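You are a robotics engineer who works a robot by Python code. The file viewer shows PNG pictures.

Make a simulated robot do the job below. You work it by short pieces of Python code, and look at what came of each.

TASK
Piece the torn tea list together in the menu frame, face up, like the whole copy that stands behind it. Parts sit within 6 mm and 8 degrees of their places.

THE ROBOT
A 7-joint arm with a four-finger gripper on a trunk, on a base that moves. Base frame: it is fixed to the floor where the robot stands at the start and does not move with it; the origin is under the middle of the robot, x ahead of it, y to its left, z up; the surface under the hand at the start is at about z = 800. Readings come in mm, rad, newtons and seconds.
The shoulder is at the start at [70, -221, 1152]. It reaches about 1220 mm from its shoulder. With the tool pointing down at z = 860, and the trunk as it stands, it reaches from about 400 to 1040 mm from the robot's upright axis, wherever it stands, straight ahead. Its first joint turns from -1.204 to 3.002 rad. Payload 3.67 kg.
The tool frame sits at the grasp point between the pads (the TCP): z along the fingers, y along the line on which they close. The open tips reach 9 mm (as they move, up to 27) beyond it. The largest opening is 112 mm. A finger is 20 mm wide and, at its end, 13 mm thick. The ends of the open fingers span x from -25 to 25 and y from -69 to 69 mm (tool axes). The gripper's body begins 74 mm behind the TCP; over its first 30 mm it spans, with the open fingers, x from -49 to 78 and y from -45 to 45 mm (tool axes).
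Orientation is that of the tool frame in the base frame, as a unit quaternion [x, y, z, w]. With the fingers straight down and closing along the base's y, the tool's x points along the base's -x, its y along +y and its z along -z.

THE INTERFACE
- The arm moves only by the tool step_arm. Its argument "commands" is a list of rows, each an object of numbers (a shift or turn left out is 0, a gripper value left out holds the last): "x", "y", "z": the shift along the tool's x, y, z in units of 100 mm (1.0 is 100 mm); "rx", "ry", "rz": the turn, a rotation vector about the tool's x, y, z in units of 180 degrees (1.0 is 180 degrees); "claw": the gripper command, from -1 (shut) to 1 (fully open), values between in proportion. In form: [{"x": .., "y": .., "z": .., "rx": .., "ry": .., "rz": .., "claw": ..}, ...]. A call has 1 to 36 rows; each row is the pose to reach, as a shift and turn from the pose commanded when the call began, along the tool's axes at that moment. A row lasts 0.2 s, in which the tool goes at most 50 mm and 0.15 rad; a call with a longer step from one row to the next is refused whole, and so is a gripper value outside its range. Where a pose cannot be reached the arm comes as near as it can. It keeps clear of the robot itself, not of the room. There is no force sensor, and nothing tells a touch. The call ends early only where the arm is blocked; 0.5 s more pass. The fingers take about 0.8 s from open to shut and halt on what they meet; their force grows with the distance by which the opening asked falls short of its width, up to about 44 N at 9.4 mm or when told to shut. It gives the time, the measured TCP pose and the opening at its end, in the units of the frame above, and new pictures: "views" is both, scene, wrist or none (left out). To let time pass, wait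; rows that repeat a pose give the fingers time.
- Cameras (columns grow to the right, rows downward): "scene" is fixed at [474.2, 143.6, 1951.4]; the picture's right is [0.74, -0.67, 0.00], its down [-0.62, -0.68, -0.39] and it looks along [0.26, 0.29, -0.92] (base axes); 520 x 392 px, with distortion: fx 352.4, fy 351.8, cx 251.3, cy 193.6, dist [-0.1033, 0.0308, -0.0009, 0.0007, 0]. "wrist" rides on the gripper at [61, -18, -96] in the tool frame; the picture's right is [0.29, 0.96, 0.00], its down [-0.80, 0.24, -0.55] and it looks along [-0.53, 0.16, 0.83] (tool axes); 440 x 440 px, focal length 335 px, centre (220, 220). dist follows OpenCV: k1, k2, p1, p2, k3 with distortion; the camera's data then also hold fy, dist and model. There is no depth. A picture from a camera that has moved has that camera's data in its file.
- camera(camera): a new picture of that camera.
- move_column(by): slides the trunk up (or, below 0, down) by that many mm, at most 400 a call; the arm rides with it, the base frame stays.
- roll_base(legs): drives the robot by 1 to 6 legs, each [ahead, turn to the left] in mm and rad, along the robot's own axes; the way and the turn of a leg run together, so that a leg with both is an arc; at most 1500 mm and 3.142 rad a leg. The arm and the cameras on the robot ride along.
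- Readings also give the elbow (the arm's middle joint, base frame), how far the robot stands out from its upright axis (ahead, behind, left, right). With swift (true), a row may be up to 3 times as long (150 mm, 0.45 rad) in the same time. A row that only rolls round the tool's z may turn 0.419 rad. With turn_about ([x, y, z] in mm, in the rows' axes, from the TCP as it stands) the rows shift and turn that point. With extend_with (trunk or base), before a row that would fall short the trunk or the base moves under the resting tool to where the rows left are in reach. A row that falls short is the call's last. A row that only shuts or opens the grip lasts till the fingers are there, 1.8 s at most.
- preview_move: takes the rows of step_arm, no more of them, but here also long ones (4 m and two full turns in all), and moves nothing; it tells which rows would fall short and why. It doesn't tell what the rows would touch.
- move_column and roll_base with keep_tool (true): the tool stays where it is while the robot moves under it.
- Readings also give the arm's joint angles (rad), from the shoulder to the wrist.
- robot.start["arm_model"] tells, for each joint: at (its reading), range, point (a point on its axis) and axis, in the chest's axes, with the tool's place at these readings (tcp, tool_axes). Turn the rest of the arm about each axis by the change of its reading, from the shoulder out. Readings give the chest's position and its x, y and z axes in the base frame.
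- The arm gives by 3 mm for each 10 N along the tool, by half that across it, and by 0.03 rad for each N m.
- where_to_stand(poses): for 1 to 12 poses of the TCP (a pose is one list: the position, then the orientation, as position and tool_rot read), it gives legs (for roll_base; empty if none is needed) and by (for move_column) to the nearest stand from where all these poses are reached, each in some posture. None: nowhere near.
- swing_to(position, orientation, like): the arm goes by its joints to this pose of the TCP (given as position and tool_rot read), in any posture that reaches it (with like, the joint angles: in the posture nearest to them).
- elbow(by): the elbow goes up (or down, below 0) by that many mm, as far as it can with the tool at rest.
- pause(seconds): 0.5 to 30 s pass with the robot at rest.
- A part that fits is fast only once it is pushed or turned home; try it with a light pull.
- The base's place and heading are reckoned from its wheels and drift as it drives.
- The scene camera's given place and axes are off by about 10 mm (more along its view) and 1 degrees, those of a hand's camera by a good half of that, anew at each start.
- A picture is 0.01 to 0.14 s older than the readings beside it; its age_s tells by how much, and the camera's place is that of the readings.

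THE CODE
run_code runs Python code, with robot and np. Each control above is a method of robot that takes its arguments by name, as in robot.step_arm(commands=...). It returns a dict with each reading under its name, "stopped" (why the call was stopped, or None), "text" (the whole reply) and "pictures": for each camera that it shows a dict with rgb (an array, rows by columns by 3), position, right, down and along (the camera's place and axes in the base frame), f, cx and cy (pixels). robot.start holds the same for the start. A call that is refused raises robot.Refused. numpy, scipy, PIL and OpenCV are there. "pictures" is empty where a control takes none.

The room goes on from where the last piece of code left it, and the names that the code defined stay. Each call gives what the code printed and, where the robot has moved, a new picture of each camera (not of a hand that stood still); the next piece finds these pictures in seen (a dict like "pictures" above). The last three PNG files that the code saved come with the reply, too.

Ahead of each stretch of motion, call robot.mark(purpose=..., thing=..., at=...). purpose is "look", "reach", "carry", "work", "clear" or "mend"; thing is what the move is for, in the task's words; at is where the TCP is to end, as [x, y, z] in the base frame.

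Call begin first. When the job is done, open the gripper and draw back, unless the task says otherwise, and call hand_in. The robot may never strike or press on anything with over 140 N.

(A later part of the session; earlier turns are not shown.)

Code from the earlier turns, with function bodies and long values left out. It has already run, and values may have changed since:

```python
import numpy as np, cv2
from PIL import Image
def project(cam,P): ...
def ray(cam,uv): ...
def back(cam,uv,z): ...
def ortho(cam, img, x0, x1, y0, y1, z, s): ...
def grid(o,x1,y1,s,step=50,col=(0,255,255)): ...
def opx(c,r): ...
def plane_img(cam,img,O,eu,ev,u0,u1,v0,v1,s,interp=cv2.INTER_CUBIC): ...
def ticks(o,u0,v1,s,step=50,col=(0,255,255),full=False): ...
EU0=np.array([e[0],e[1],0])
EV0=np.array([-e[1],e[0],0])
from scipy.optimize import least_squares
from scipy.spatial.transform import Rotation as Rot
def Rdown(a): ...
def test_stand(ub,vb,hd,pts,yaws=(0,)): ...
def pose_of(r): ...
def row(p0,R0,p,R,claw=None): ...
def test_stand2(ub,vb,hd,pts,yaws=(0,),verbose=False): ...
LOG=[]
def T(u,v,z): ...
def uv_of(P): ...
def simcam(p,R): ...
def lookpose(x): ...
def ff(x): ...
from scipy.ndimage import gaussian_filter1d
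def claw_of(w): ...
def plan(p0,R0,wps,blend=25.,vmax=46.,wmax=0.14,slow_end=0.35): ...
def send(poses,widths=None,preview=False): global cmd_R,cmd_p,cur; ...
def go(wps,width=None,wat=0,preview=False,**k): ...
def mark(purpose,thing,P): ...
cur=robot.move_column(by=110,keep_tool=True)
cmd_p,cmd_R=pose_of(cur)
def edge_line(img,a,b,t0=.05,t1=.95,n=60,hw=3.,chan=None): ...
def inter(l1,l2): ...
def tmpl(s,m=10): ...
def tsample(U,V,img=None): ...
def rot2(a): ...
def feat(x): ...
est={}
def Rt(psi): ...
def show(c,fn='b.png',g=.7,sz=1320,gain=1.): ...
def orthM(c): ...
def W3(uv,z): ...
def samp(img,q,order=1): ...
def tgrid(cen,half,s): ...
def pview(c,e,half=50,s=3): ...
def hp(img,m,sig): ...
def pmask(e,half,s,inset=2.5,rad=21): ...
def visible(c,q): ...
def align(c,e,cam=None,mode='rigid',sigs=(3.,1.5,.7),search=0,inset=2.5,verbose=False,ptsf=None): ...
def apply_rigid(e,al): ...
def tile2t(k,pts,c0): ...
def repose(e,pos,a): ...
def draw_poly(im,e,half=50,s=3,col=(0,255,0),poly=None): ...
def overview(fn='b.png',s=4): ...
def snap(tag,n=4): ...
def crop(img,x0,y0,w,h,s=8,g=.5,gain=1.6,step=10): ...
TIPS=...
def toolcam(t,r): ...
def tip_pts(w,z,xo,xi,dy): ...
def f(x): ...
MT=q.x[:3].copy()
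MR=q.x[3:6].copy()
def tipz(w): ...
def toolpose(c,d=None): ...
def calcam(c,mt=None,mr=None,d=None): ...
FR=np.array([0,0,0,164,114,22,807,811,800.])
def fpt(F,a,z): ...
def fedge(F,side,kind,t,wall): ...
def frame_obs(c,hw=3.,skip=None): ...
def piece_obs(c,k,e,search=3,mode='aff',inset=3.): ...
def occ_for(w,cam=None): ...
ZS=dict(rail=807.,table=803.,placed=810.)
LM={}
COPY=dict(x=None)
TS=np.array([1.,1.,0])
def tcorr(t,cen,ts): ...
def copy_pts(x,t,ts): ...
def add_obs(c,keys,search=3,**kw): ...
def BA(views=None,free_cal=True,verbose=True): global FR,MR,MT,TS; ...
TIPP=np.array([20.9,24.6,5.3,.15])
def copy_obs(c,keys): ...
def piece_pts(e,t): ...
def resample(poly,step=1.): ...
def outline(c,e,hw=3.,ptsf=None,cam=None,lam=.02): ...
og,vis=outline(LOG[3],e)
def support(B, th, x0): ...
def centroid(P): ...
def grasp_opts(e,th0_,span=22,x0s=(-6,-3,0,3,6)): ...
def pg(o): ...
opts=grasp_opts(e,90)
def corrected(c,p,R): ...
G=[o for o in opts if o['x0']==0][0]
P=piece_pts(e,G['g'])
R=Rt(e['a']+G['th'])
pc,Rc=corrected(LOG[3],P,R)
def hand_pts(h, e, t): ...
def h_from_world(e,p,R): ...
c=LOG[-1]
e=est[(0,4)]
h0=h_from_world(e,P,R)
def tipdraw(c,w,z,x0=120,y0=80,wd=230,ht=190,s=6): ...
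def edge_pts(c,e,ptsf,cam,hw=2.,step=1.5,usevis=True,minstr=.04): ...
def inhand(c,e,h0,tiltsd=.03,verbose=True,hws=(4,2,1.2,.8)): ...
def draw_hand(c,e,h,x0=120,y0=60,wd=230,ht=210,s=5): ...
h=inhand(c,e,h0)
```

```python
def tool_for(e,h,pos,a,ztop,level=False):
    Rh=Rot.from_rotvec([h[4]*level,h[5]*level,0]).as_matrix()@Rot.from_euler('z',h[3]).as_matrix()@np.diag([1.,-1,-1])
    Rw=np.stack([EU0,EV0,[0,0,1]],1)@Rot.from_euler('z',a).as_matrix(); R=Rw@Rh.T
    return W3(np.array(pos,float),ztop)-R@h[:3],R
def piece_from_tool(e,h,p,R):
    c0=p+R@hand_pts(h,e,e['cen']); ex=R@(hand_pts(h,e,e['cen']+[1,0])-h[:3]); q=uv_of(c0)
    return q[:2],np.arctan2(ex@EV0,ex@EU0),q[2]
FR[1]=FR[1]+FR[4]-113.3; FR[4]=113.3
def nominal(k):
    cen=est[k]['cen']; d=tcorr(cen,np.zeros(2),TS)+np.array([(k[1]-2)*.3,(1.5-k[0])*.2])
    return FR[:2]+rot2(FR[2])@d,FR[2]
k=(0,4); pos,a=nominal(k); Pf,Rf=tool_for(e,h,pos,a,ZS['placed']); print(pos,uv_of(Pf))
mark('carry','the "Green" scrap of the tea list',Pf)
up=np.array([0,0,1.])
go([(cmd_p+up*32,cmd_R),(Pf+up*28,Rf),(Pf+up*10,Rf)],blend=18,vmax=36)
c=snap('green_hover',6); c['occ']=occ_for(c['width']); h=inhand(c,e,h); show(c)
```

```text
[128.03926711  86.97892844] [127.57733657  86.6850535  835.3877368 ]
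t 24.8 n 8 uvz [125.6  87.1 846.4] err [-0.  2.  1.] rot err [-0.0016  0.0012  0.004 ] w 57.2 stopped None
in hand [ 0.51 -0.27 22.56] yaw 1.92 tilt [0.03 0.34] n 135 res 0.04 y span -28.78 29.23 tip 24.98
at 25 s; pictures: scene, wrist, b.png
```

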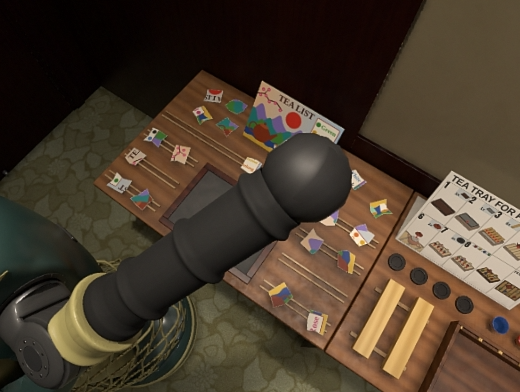

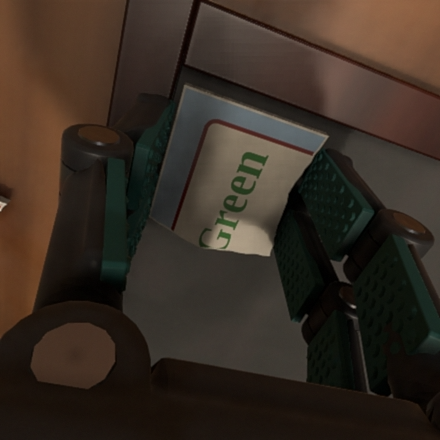

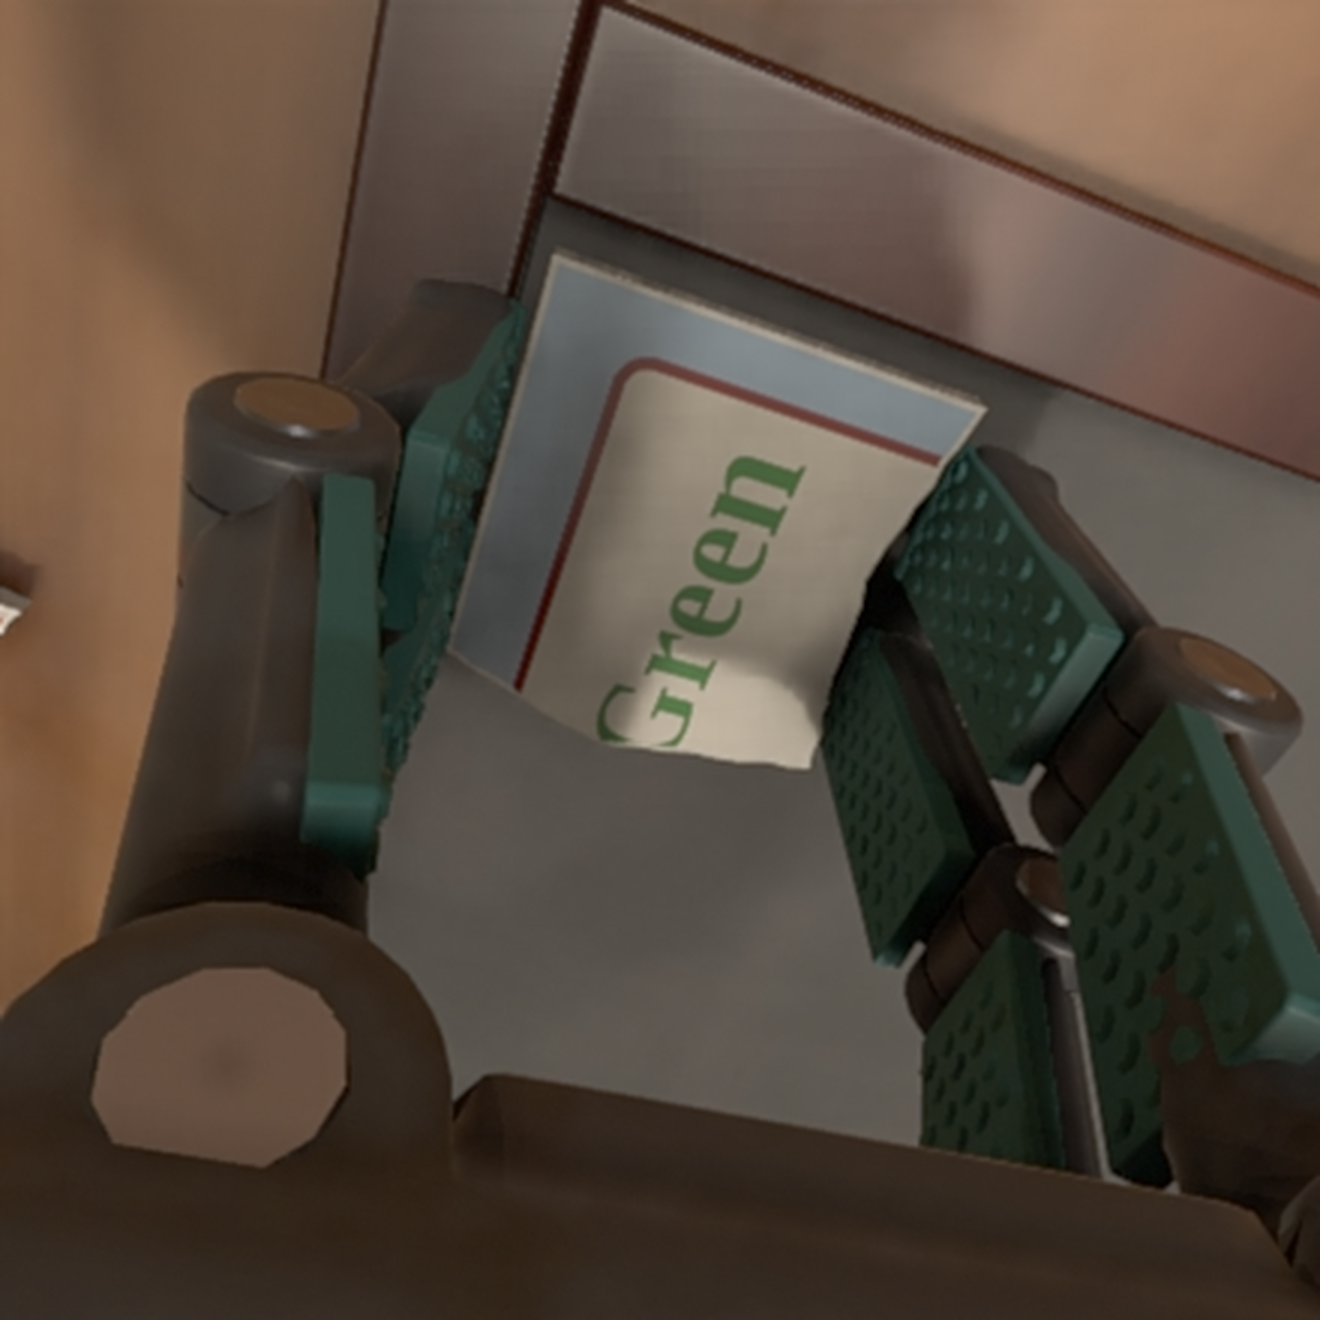

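```python
def held_occ(c,e,h):
    occ=occ_for(c['width']); tc=toolcam(MT,MR); m=np.zeros((440,440),np.uint8)
    for dz in(0,3.2):
        q=project(tc,hand_pts(h,e,e['poly'])+[0,0,dz]); cv2.fillPoly(m,[np.round(q).astype(np.int32)],1)
    return occ&(1-cv2.dilate(m,np.ones((3,3),np.uint8)))
def frame_obs(c,hw=3.,skip=None,step=3.):
    cam=calcam(c); cu=rot2(-FR[2])@(uv_of(cam['position'])[:2]-FR[:2]); L=np.log(cv2.GaussianBlur(c['img'],(0,0),.5)+8); out=[]
    for side in range(4):
        n=np.array([(1,0),(0,1),(-1,0),(0,-1)][side],float); hl=FR[4] if side%2==0 else FR[3]; h=FR[3] if side%2==0 else FR[4]
        for kind in('in','out'):
            wall=(cu@n<h) if kind=='in' else (cu@n>h+FR[5])
            ext=-3 if kind=='in' else 18
            ts=np.arange(-hl-ext,hl+ext,step); P=fedge(FR,side,kind,ts,wall)
            ok=(P-cam['position'])@cam['along']>40
            if ok.sum()<3: continue
            ts=ts[ok];P=P[ok]; q=project(cam,P); q2=project(cam,fedge(FR,side,kind,ts+1,wall)); F2=FR.copy(); F2[3:5]+=1; q3=project(cam,fedge(F2,side,kind,ts,wall))
            tg=q2-q; tg/=np.linalg.norm(tg,axis=1)[:,None]; nn=np.c_[-tg[:,1],tg[:,0]]; nn*=np.sign(np.sum(nn*(q3-q),1))[:,None]
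            ok=visible(c,q+nn*2)&visible(c,q-nn*2)&(np.linalg.norm(P-cam['position'],axis=1)<480)
            if skip is not None: ok&=~skip(side,kind,ts,q)
            if ok.sum()<4: continue
            s=np.arange(-hw-1,hw+1.01,.2); T_=[];Q=[];N=[]
            for t,a,b,tt in zip(ts[ok],q[ok],nn[ok],tg[ok]):
                pr=np.mean([samp(L,a+s[:,None]*b+k*tt) for k in(-2,-1,0,1,2)],0); g=np.gradient(gaussian_filter1d(pr,2,axis=0),axis=0)*5
                near=np.linalg.norm(fedge(FR,side,kind,t,wall)-cam['position'])<230
                if wall or near: sc=-g[:,1:].mean(1) if kind=='in' else g.mean(1)
                else: sc=(g[:,0]-g[:,1]) if kind=='in' else (g[:,1]-.5*g[:,2])
                i=sc[5:-5].argmax()+5
                if 5<i<len(s)-6 and sc[i]>(.05 if wall or near else .025): T_.append(t);Q.append(a+s[i]*b);N.append(b)
            if len(T_)>=4: out.append(dict(side=side,kind=kind,wall=wall,t=np.array(T_),q=np.array(Q),n=np.array(N)))
    return out
def draw_fo(c,s=3):
    im=cv2.resize(np.clip(255*(1.2*c['img']/255)**.7,0,255).astype(np.uint8),None,fx=s,fy=s,interpolation=cv2.INTER_CUBIC)
    for o in c.get('fo',[]):
        for a in o['q']: cv2.circle(im,tuple(int(x) for x in (a+.5)*s),1,(0,255,0) if o['wall'] else (255,255,0),-1)
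    return im
c['occ']=held_occ(c,e,h); c['fo']=frame_obs(c,hw=6)
cg=LOG[-2]; cg['fo']=frame_obs(cg,hw=4); 
o=dict(k=(0,4),lm=((0,4),0),cls='rail')
BA(); c['fo']=frame_obs(c,hw=2.5); BA()
print([(o['side'],o['kind'],o['wall'],len(o['t'])) for o in c['fo']])
Image.fromarray(draw_fo(c)).save('a.png')
Image.fromarray(crop(c['img'],150,0,130,120,10,g=.7)).save('b.png')
print(piece_from_tool(e,h,*toolpose(c)),nominal(k))
```

```text
mount [ 60.09 -23.14 -98.5 ] [-0.0034  0.0085 -0.0063] sd [0.45 0.37 0.56] [0.0017 0.0024 0.0011]
frame [-4.77000e-01  3.21800e+00 -5.00000e-03  1.61059e+02  1.14428e+02
  2.16320e+01  8.09728e+02  8.14628e+02  7.99572e+02] sd [0.69 3.75 0.   0.42 3.72 0.21 1.01 0.97 0.97]
{'rail': np.float64(810.76), 'table': np.float64(802.44), 'placed': np.float64(812.73)} [1.   1.09 1.22] TS [9.915e-01 9.894e-01 7.000e-04] [0.0027 0.0029 0.0014] tip [21.06 24.69  5.37  0.31]
  stand [-0.2  0.1 -0.2] [ 0.0006  0.0002 -0.0015] 0.44
  copy [-0.1 -0.1 -0.2] [-0.0004 -0.0002  0.0006] 0.41
  green1 [1.1 0.3 0.8] [0.0005 0.0008 0.0042] 0.53
  green2 [0.3 0.  0.9] [-0.0002 -0.0007 -0.0012] 0.81
  green_grip [-7.  -0.1 -5.1] [ 0.0009 -0.0006  0.0014] 0.66
  green_hover [-0.2 -0.2  0.1] [-0.0002  0.0001 -0.0026] 0.5
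mount [ 60.24 -23.33 -98.68] [-0.0039  0.0094 -0.006 ] sd [0.45 0.37 0.57] [0.0017 0.0024 0.0011]
frame [-8.99000e-01  3.03100e+00 -5.00000e-03  1.61318e+02  1.14537e+02
  2.20480e+01  8.09091e+02  8.13075e+02  7.99962e+02] sd [0.7  3.76 0.   0.42 3.73 0.22 1.   0.98 0.95]
{'rail': np.float64(809.97), 'table': np.float64(802.83), 'placed': np.float64(812.09)} [0.99 1.08 1.22] TS [9.938e-01 9.917e-01 7.000e-04] [0.0027 0.0029 0.0014] tip [21.12 24.75  5.39  0.42]
  stand [-0.3  0.2 -0.4] [ 0.0008  0.0003 -0.0014] 0.45
  copy [-0.  -0.  -0.3] [-0.0002 -0.0003  0.0003] 0.39
  green1 [1.3 0.3 0.3] [0.0006 0.0001 0.0038] 0.54
  green2 [0.4 0.  0.2] [-0.     -0.0009 -0.0004] 0.37
  green_grip [-16.5  -0.  -14.5] [ 0.0005 -0.      0.0006] 0.19
  green_hover [-0.9 -0.5  0.4] [-0.0005  0.0002 -0.0028] 0.19
[(0, 'in', np.False_, 36), (0, 'out', np.True_, 32), (1, 'in', np.True_, 4)]
(array([126.38633556,  86.3401133 ]), np.float64(-0.00538772918437965), np.float64(824.2128778155977)) (array([128.14777994,  86.78329257]), np.float64(-0.004616152222641479))
at 25 s; pictures: a.png, b.png
```

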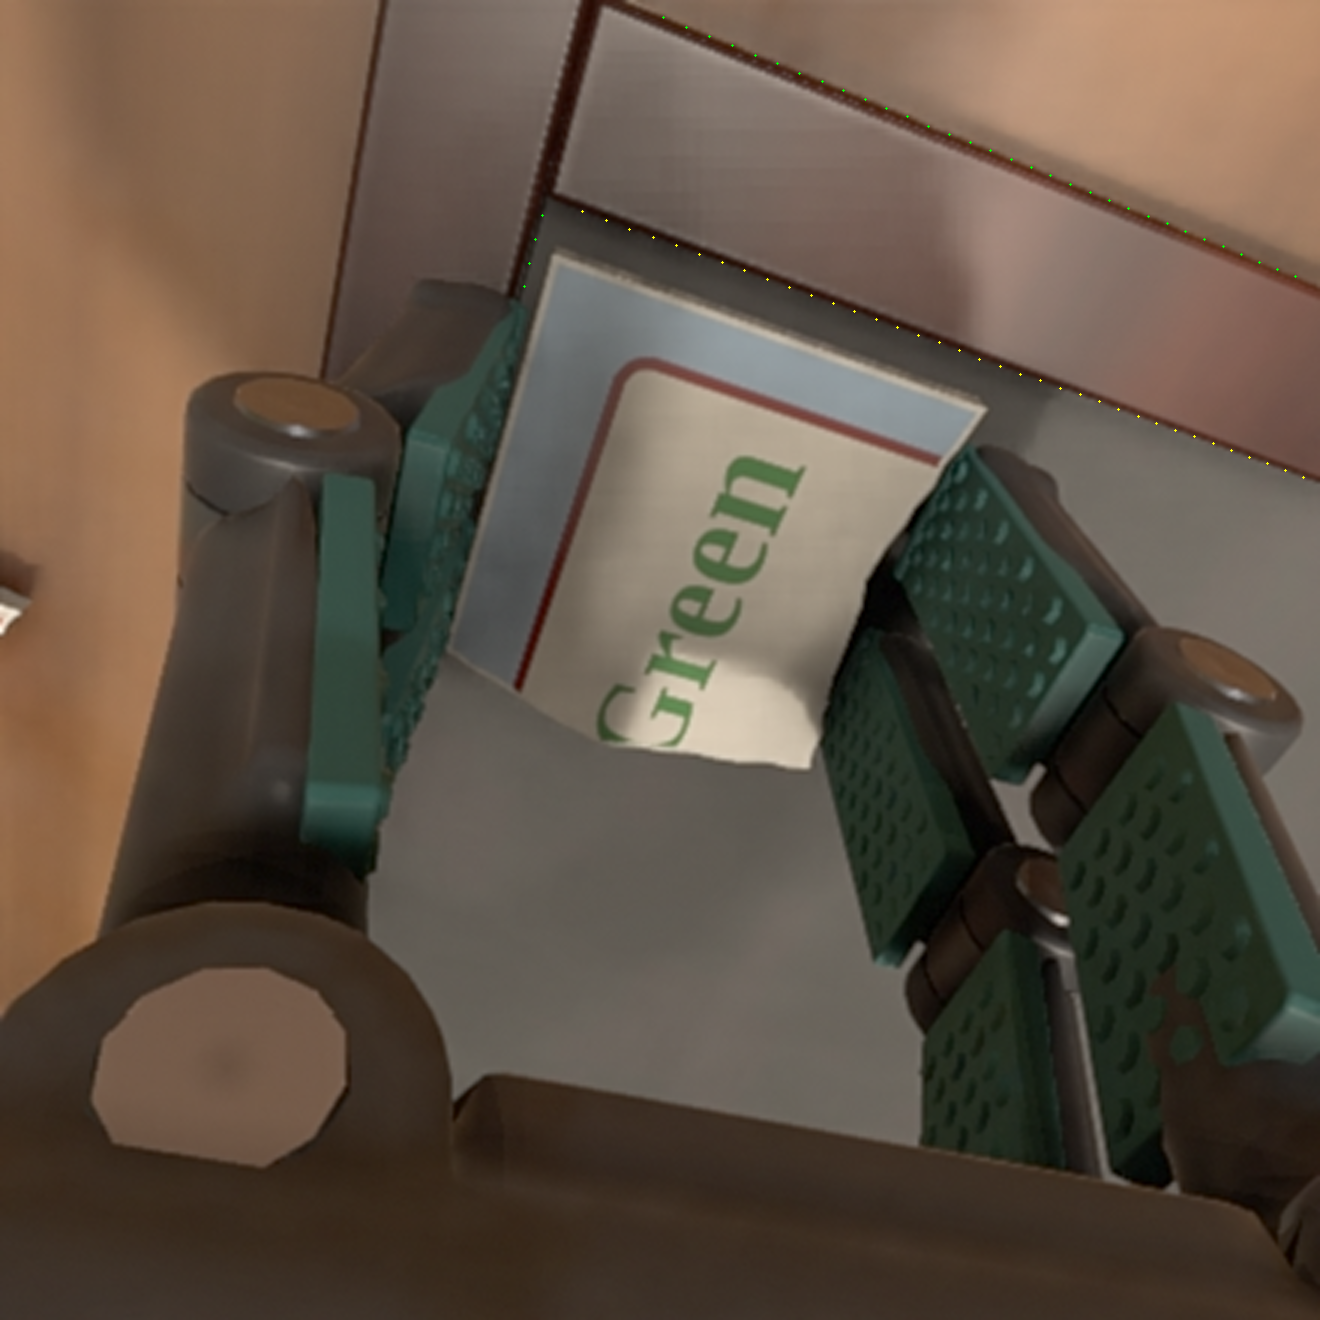

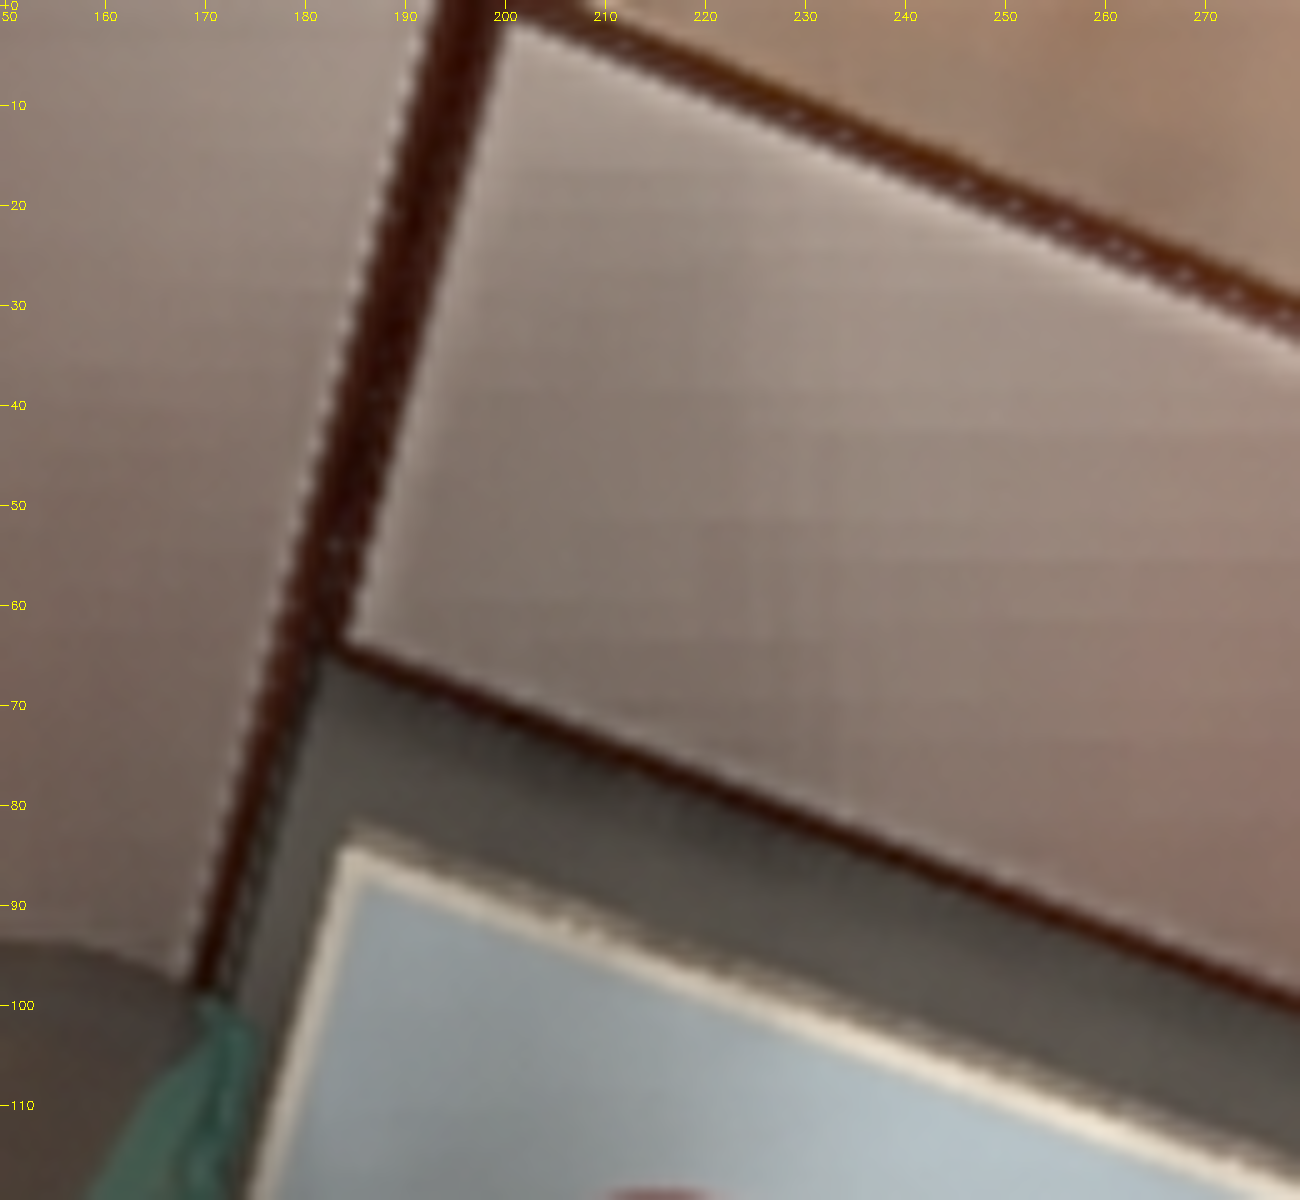

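```python
import inspect
def BA(views=None,verbose=True,fix=False):
    global MT,MR,FR,TS
    views=[c for c in (LOG if views is None else views) if c.get('po') or c.get('fo') or c.get('co') or c.get('eo')]
    lms=sorted({o['lm'] for c in views for o in c.get('po',[])+c.get('eo',[])}); li={l:i for i,l in enumerate(lms)}
    G0=np.r_[MT,MR,FR,ZS['rail'],ZS['table'],ZS['placed'],TS,COPY['x'],TIPP]; ng=len(G0); nl=3*len(lms)
    x0=np.r_[G0,np.concatenate([LM[l] for l in lms]),np.concatenate([c.get('d',np.zeros(6)) for c in views])]
    def vres(g,ls,d,c):
        cam=calcam(c,g[:3],g[3:6],d); F=g[6:15]; zs=dict(rail=g[15],table=g[16],placed=g[17]); ts=g[18:21]
        r=[d[:3]/c.get('sp',.7),d[3:]/.002]
        for o in c.get('po',[]):
            l=ls[li[o['lm']]]; cen=est[o['k']]['cen']
            P=W3(tcorr(o['t'],cen,ts)@rot2(l[2]).T+l[:2],zs[o['cls']]); r.append((project(cam,P)-o['q']).ravel()/(np.hypot(.2,.15/o['res'])*o.get('w',1)))
        for o in c.get('eo',[]):
            l=ls[li[o['lm']]]; cen=est[o['k']]['cen']
            P=W3(tcorr(o['t'],cen,ts)@rot2(l[2]).T+l[:2],zs[o['cls']]); r.append(np.sum((project(cam,P)-o['q'])*o['n'],1)/o['sd'])
        for o in c.get('fo',[]):
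            r.append(np.sum((project(cam,fedge(F,o['side'],o['kind'],o['t'],o['wall']))-o['q'])*o['n'],1)/(.3*np.sqrt(max(len(o['t']),8)/2.)*(1 if o['wall'] else 1.5)))
        for o in c.get('co',[]): r.append((project(cam,copy_pts(g[21:27],o['t'],ts))-o['q']).ravel()/.25)
        return np.concatenate(r)
    def gres(x):
        cam=toolcam(x[:3],x[3:6]); tp=x[27:31]
        return np.r_[(project(cam,tip_pts(77.8,*tp))-TIPS[77.8]).ravel()/.6,(project(cam,tip_pts(112.1,9,*tp[1:]))-TIPS[112.1]).ravel()/.6,
            (x[13]-x[12]-3.2)/1.,(x[16]-x[14]-3)/.5,(x[17]-x[12]-3)/.7,(x[6:11]-[0,3,0,162,113.3])/[10,10,.05,4,4],(x[18:21]-[1,1,0])/[.02,.02,.003],(x[18]-x[19])/.004,(x[9]-x[10]-48)/.7]
    x=x0.copy(); n=len(x); eps=1e-5
    for it in range(6):
        g=x[:ng]; ls=x[ng:ng+nl].reshape(-1,3); H=1e-6*np.eye(n); b=np.zeros(n)
        r=gres(g); J=np.stack([(gres(g+eps*v)-r)/eps for v in np.eye(ng)],1); H[:ng,:ng]+=J.T@J; b[:ng]+=J.T@r
        for i,c in enumerate(views):
            j0=ng+nl+6*i; d=x[j0:j0+6]; r=vres(g,ls,d,c); cols=[];idx=[]
            if not fix:
                for j in list(range(21))+(list(range(21,27)) if c.get('co') else []):
                    g2=g.copy(); g2[j]+=eps; cols.append(vres(g2,ls,d,c)); idx.append(j)
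            for l in {o['lm'] for o in c.get('po',[])+c.get('eo',[])}:
                for j in range(3):
                    l2=ls.copy(); l2[li[l],j]+=eps; cols.append(vres(g,l2,d,c)); idx.append(ng+3*li[l]+j)
            for j in range(6):
                d2=d.copy(); d2[j]+=eps; cols.append(vres(g,ls,d2,c)); idx.append(j0+j)
            J=(np.stack(cols,1)-r[:,None])/eps; w=1/(1+(r/2)**2); w[:6]=1
            H[np.ix_(idx,idx)]+=J.T@(J*w[:,None]); b[idx]+=J.T@(r*w); c['rms']=np.sqrt(np.mean(r[6:]**2))
        if fix: H[:ng,:ng]+=1e12*np.eye(ng)
        dx=-np.linalg.solve(H,b); x=x+dx
        if np.abs(dx).max()<.02: break
    sd=np.sqrt(np.diag(np.linalg.inv(H)))
    MT,MR,FR,TS=x[:3],x[3:6],x[6:15],x[18:21]; ZS.update(rail=x[15],table=x[16],placed=x[17]); COPY['x']=x[21:27]; TIPP[:]=x[27:31]
    for l,i in li.items(): LM[l]=x[ng+3*i:ng+3*i+3]
    for k,e in est.items():
        if e['cls'] in ZS: e['z']=ZS[e['cls']]
        if e['lm'] in li: e['pos']=LM[e['lm']][:2].copy(); e['a']=LM[e['lm']][2]
    for i,c in enumerate(views): c['d']=x[ng+nl+6*i:ng+nl+6*i+6]
    np.set_printoptions(suppress=True,linewidth=170)
    if verbose:
        print('mount',MT.round(2),MR.round(4),'frame',FR.round(3)); print({k:round(float(v),2) for k,v in ZS.items()},'TS',TS.round(4),'tip',TIPP.round(2))
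        for c in views[-verbose if verbose>1 else 0:]: print(' ',c['tag'],c['d'][:3].round(1),c['d'][3:].round(4),round(c['rms'],2))
cg['fo']=[]; cg['d']=np.zeros(6)
c['occ']=cv2.dilate(held_occ(c,e,h),np.ones((3,3),np.uint8))
for it in range(2):
    c['fo']=frame_obs(c,hw=5,step=2.); BA(verbose=it)
print([(o['side'],o['kind'],o['wall'],len(o['t'])) for o in c['fo']])
Image.fromarray(draw_fo(c)[:600,300:1100]).resize((1600,1200)).save('a.png')
h=inhand(c,e,h)
pp=piece_from_tool(e,h,*toolpose(c)); print(pp,nominal(k))
def rim_gaps(e,pos,a):
    B=(tcorr(e['poly'],e['cen'],TS)@rot2(a).T+pos-FR[:2])@rot2(FR[2]); return np.array([FR[3]-B[:,0].max(),FR[4]-B[:,1].max(),FR[3]+B[:,0].min(),FR[4]+B[:,1].min()])
print(rim_gaps(e,*pp[:2]),rim_gaps(e,*nominal(k)))
```

```text
mount [ 60.13 -23.33 -98.59] [-0.0036  0.0097 -0.006 ] frame [ -0.804   4.273  -0.003 161.165 113.177  22.218 809.364 813.024 800.504]
{'rail': 809.97, 'table': 803.37, 'placed': 812.36} TS [0.9935 0.9915 0.0008] tip [21.09 24.72  5.37  0.37]
  stand [-0.3  0.1 -0.4] [ 0.0008  0.0003 -0.0011] 0.45
  copy [-0.1 -0.  -0.4] [-0.0002 -0.0002  0.0003] 0.39
  green1 [1.1 0.3 0.3] [ 0.001  -0.0004  0.0034] 0.56
  green2 [0.2 0.1 0.2] [ 0.0002 -0.0008 -0.0001] 0.34
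  green_hover [-1.  -0.5  0.3] [-0.0009  0.0005 -0.0036] 0.56
[(0, 'in', np.False_, 55), (0, 'out', np.True_, 49), (1, 'in', np.True_, 11), (1, 'out', np.False_, 17)]
in hand [ 0.41 -0.15 22.7 ] yaw 1.86 tilt [0.01 0.25] n 82 res 0.02 y span -28.58 29.32 tip 24.98
(array([126.31534401,  86.17550064]), np.float64(-0.005112084898811936), np.float64(823.993481811011)) (array([128.09557272,  88.18845434]), np.float64(-0.0031956151190770956))
[  2.85169794   3.01682653 252.65887671 164.77407571] [  1.13037059   0.98908963 254.42949568 166.73847508]
at 25 s; pictures: a.png
```

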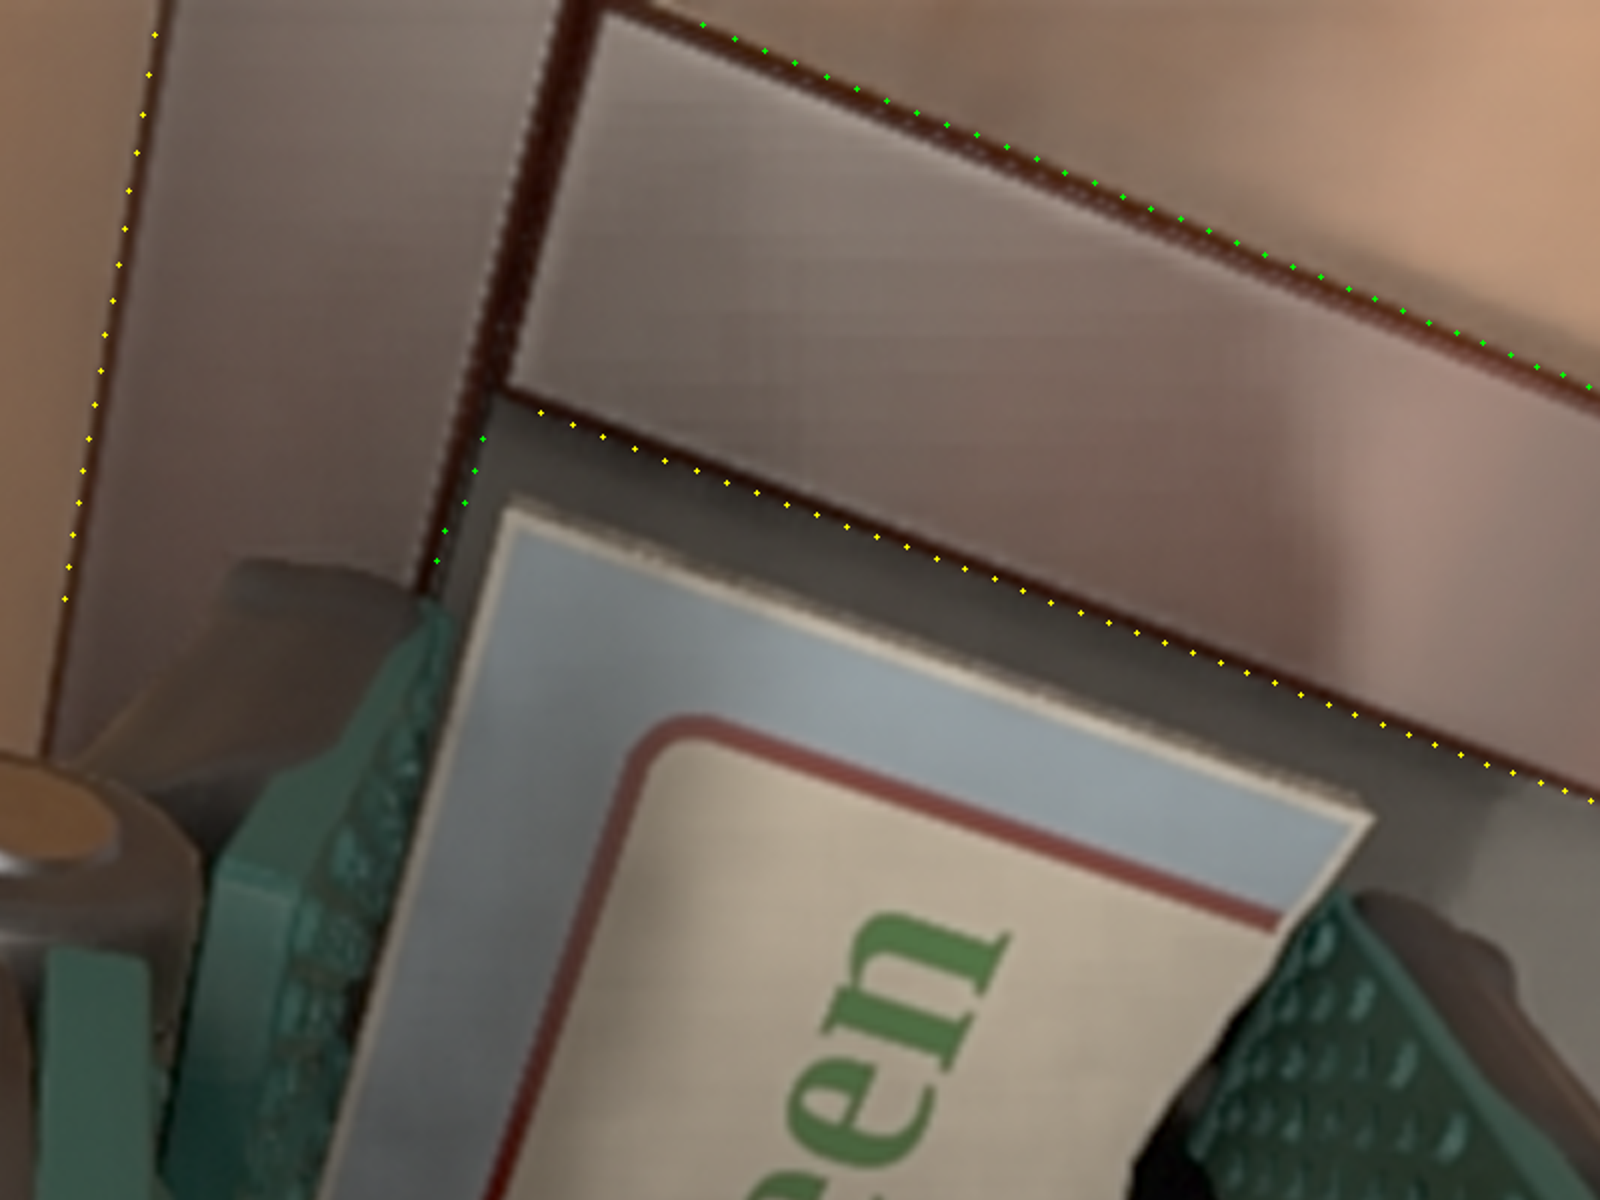

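```python
pos,a=nominal(k); pos=pos+[.15,.05]
ztop=813.8+(tipz(c['width'])+.25-h[2])
Pf,Rf=tool_for(e,h,pos,a,ztop); pc,Rc=corrected(c,Pf,Rf); print(uv_of(Pf),uv_of(pc)-uv_of(cmd_p))
go([(pc,Rc)],vmax=15)
c=snap('green_low',6); c['occ']=occ_for(c['width']); h=inhand(c,e,h); c['occ']=cv2.dilate(held_occ(c,e,h),np.ones((3,3),np.uint8))
for it in range(2):
    c['fo']=frame_obs(c,hw=4,step=2.); BA(verbose=2*it)
pp=piece_from_tool(e,h,*toolpose(c)); print(pp,rim_gaps(e,*pp[:2]))
Image.fromarray(draw_fo(c)[:600,300:1100]).resize((1600,1200)).save('a.png')
```

```text
[127.84222937  88.08070182 838.7799107 ] [ 1.97558425  2.01123861 -7.91384003]
t 25.4 n 2 uvz [127.6  88.  842.9] err [-1.1  1.7  5.4] rot err [ 0.0042 -0.006   0.0036] w 57.7 stopped None
in hand [ 0.44 -0.22 22.61] yaw 1.95 tilt [0.18 0.32] n 140 res 0.03 y span -28.7 29.21 tip 24.91
mount [ 60.01 -23.38 -98.51] [-0.0033  0.0103 -0.006 ] frame [ -0.695   4.26   -0.002 161.242 113.251  22.18  809.053 812.982 800.477]
{'rail': 809.83, 'table': 803.35, 'placed': 812.05} TS [0.9936 0.9915 0.0008] tip [21.07 24.69  5.36  0.33]
  green_hover [-0.8 -0.6  0.2] [-0.0008  0.0004 -0.0033] 0.55
  green_low [-0.5  0.3  0.1] [-0.0008  0.0006 -0.0007] 0.51
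(array([127.52890179,  87.9974581 ]), np.float64(-0.0022514233184008827), np.float64(820.3863803399587)) [  1.82494715   1.32867009 253.88925838 166.53189976]
at 25 s; pictures: scene, wrist, a.png
```

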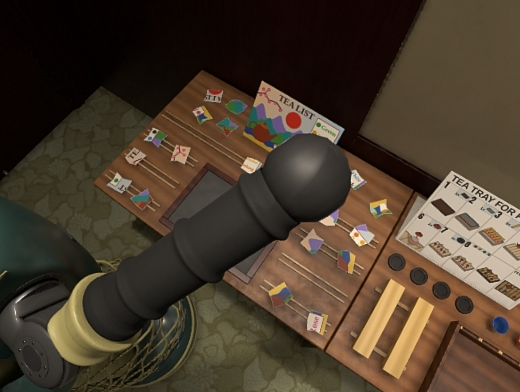

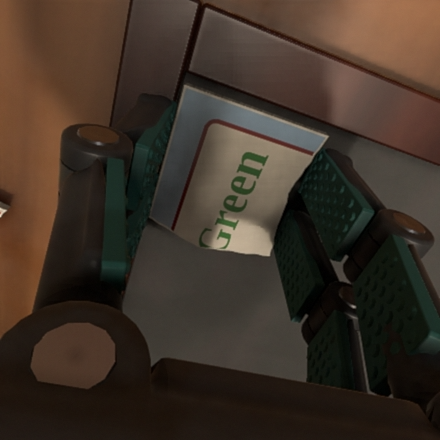

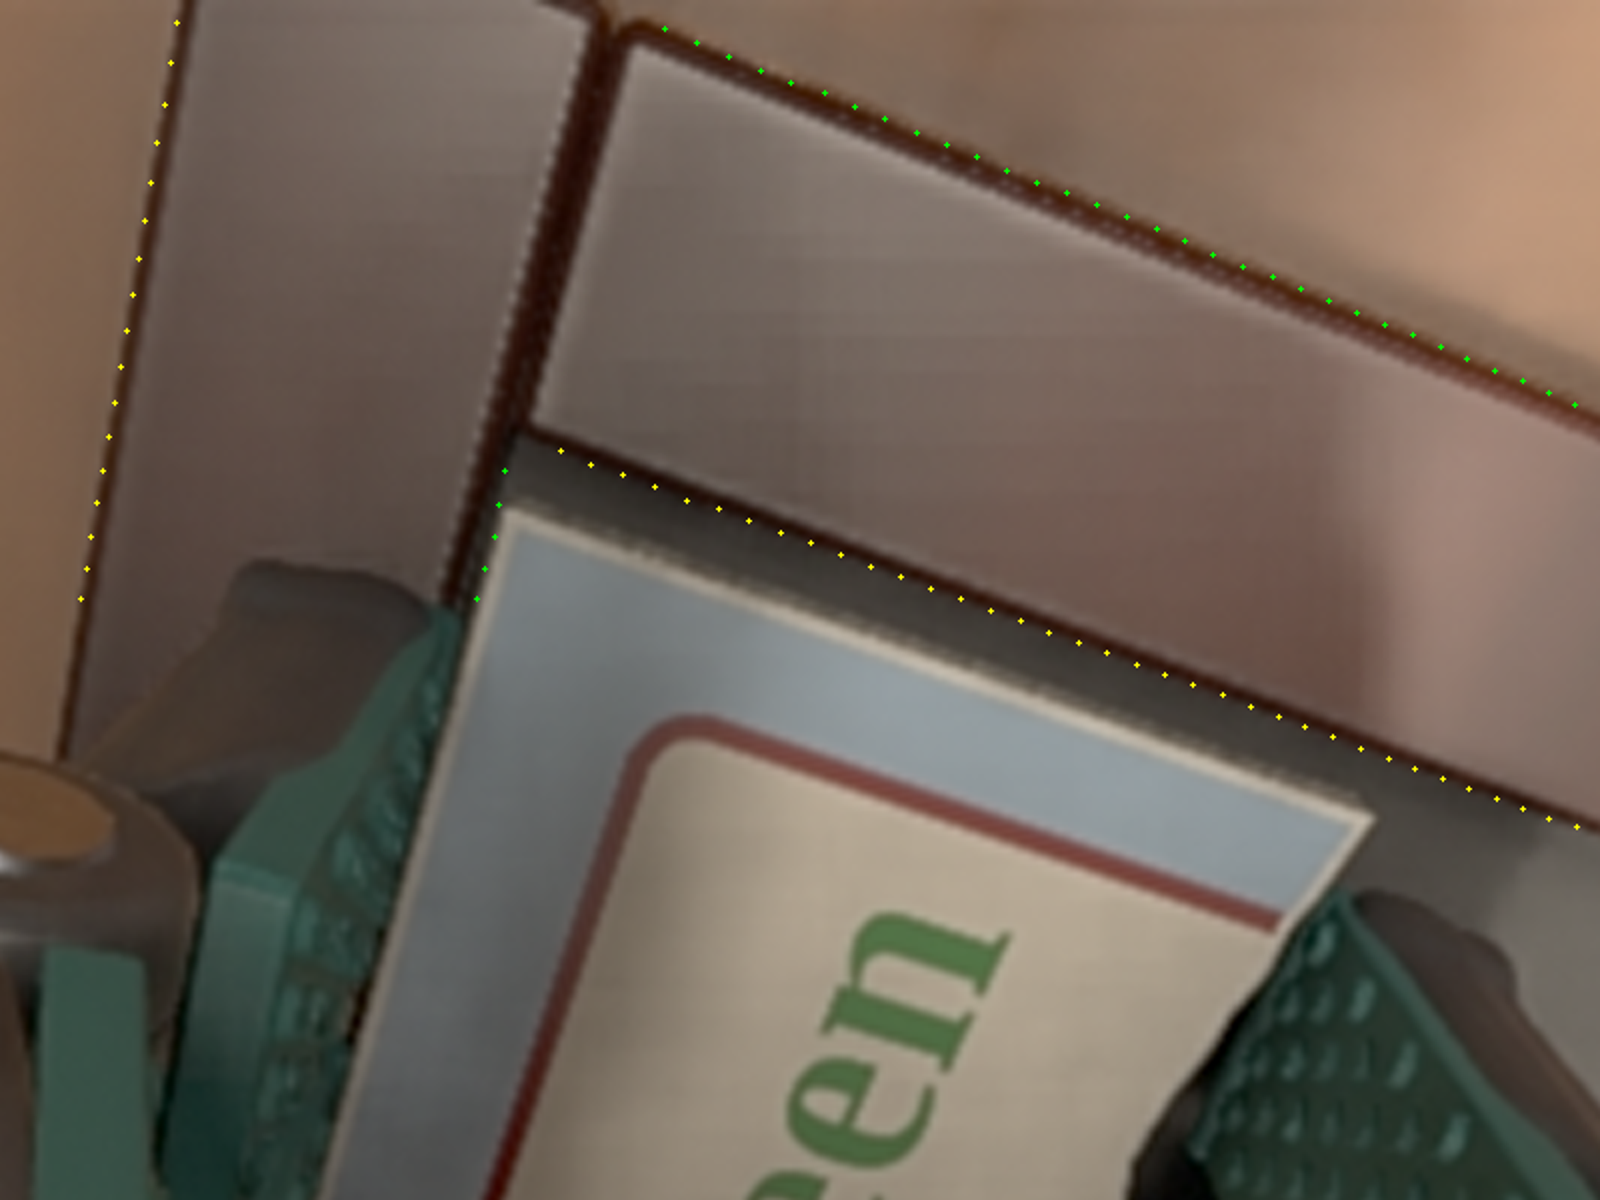

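```python
print(cur['text'])
ims=[]
for cc in (LOG[3],LOG[4]):
    cam=calcam(cc); 
    # vertical plane through the outer face of the back rim
    O=fpt(FR,[0,FR[4]+FR[5]],0.); eu=fpt(FR,[1,0],0.)-fpt(FR,[0,0],0.)
    o=plane_img(cam,cc['img'],O,eu,np.array([0,0,1.]),90,170,790,840,10)
    ims.append(ticks(255*np.clip(o*2/255,0,1)**.7,90,840,10,step=5))
Image.fromarray(np.concatenate(ims,0)).save('a.png')
Image.fromarray(np.concatenate([crop(LOG[5]['img'],110,70,90,100,8),crop(LOG[6]['img'],110,70,90,100,8)],1)).save('b.png')
for cc in LOG[3:]: print(cc['tag'],uv_of(cc['tcp']).round(1),uv_of(cc['position']-cc['R']@np.array([61.6,-17,-98])).round(1))
```

```text
time: 25.4
position: [802.4, 386.3, 842.9]
tool_rot: [0.791, -0.611, 0.001, -0.005]
width: 57.7
joint angles: [2.189, 0.403, 0.101, 2.025, -1.171, -0.332, -0.775]
elbow: [687.0, 251.0, 1511.1]
joints allow a turn about the tool's z of: [5.934, -2.269]
trunk travel left (down, up): [-710.0, 130.0]
robot x, y, heading: [134.4, 580.6, 0.181]
stands out: [688.0, 280.0, 300.0, 506.0]
chest position: [133.9, 580.4, 1262.7]
chest axes: [[0.9842, 0.1771, 0.0007], [-0.1771, 0.9842, 0.0], [-0.0007, -0.0001, 1.0]]
green2 [172.8 211.4 862.2] [173.4 210.5 862.9]
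green_grip [171.7 215.1 833.4] [171.9 216.  832.8]
green_hover [125.6  87.1 846.4] [126.4  86.2 846.4]
green_low [127.6  88.  842.9] [127.1  88.3 841.6]
at 25 s; pictures: a.png, b.png
```

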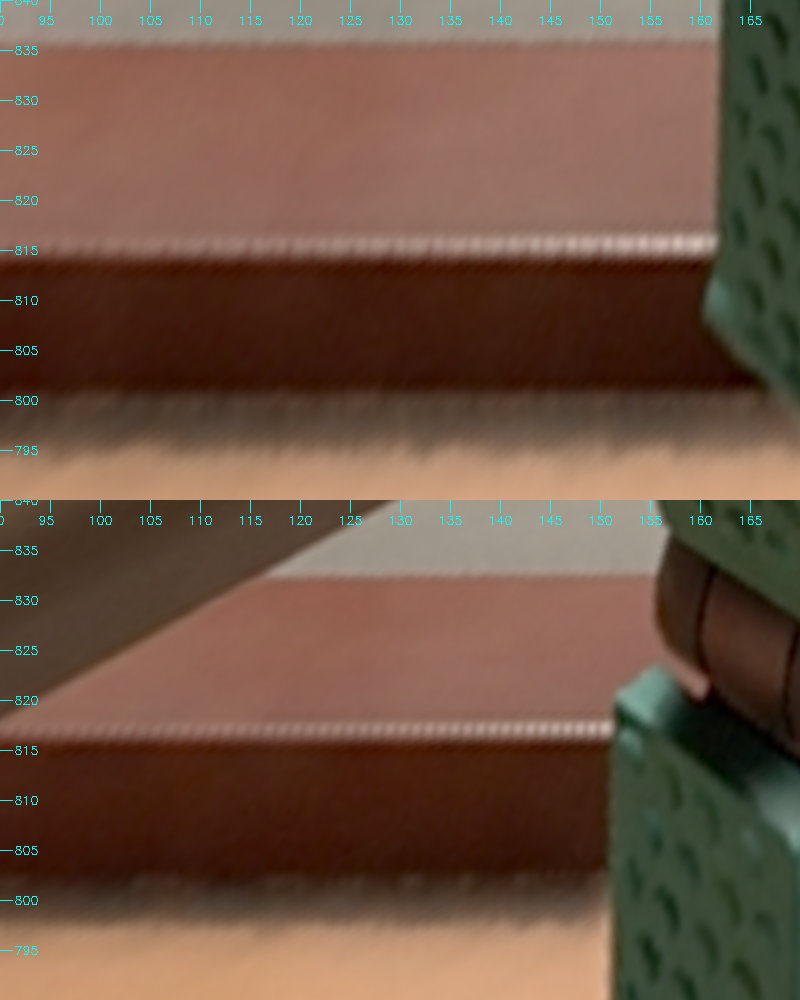

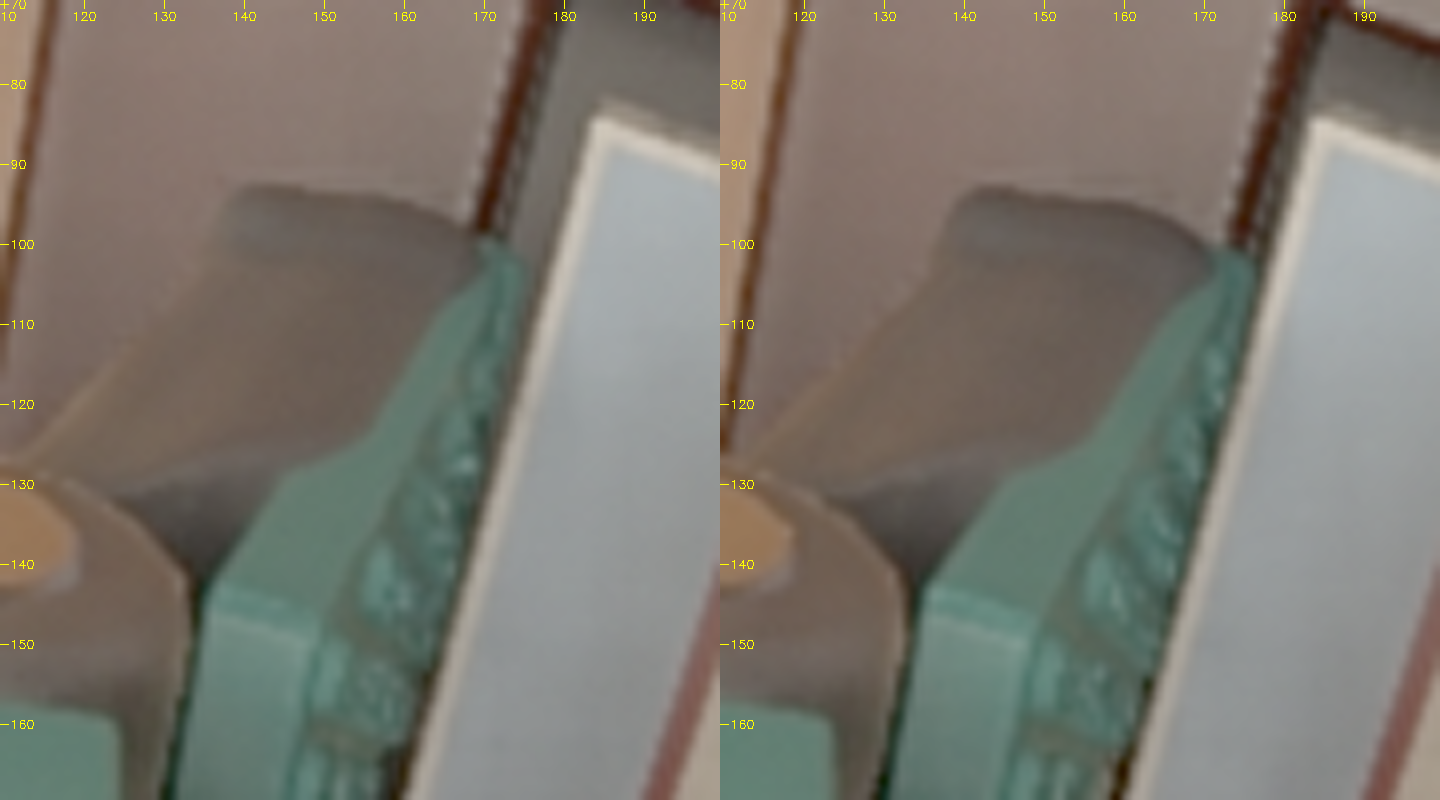

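```python
eu=fpt(FR,[1,0],0.)-fpt(FR,[0,0],0.); ev=fpt(FR,[0,1],0.)-fpt(FR,[0,0],0.)
cc=LOG[2]; o=plane_img(calcam(cc),cc['img'],fpt(FR,[-FR[3],0],0.),ev,np.array([0,0,1.]),20,110,795,835,10)
a1=ticks(255*np.clip(o*2/255,0,1)**.7,20,835,10,step=5)
pr=o[:,300:800].mean(1); print([(835-i/10,pr[i].round().tolist()) for i in range(120,320,10)])
cc=LOG[0]; o=plane_img(calcam(cc),cc['img'],fpt(FR,[FR[3],0],0.),ev,np.array([0,0,1.]),20,110,795,835,10)
a2=ticks(255*np.clip(o*2/255,0,1)**.7,20,835,10,step=5)
# thickness of the sun scrap seen from the side
cc=LOG[4]
Image.fromarray(np.concatenate([a1,a2],0)).save('a.png')
Image.fromarray(np.concatenate([crop(LOG[4]['img'],0,255,60,60,12),crop(LOG[4]['img'],365,0,60,60,12)],1)).save('b.png')
```

```text
[(823.0, [57.0, 26.0, 17.0]), (822.0, [58.0, 26.0, 17.0]), (821.0, [58.0, 26.0, 17.0]), (820.0, [59.0, 27.0, 17.0]), (819.0, [57.0, 25.0, 16.0]), (818.0, [57.0, 27.0, 19.0]), (817.0, [63.0, 36.0, 28.0]), (816.0, [75.0, 52.0, 45.0]), (815.0, [70.0, 51.0, 45.0]), (814.0, [43.0, 28.0, 24.0]), (813.0, [17.0, 6.0, 4.0]), (812.0, [10.0, 2.0, -0.0]), (811.0, [25.0, 18.0, 15.0]), (810.0, [46.0, 40.0, 36.0]), (809.0, [59.0, 54.0, 49.0]), (808.0, [61.0, 56.0, 50.0]), (807.0, [60.0, 54.0, 48.0]), (806.0, [59.0, 54.0, 48.0]), (805.0, [60.0, 54.0, 48.0]), (804.0, [60.0, 54.0, 48.0])]
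at 25 s; pictures: a.png, b.png
```

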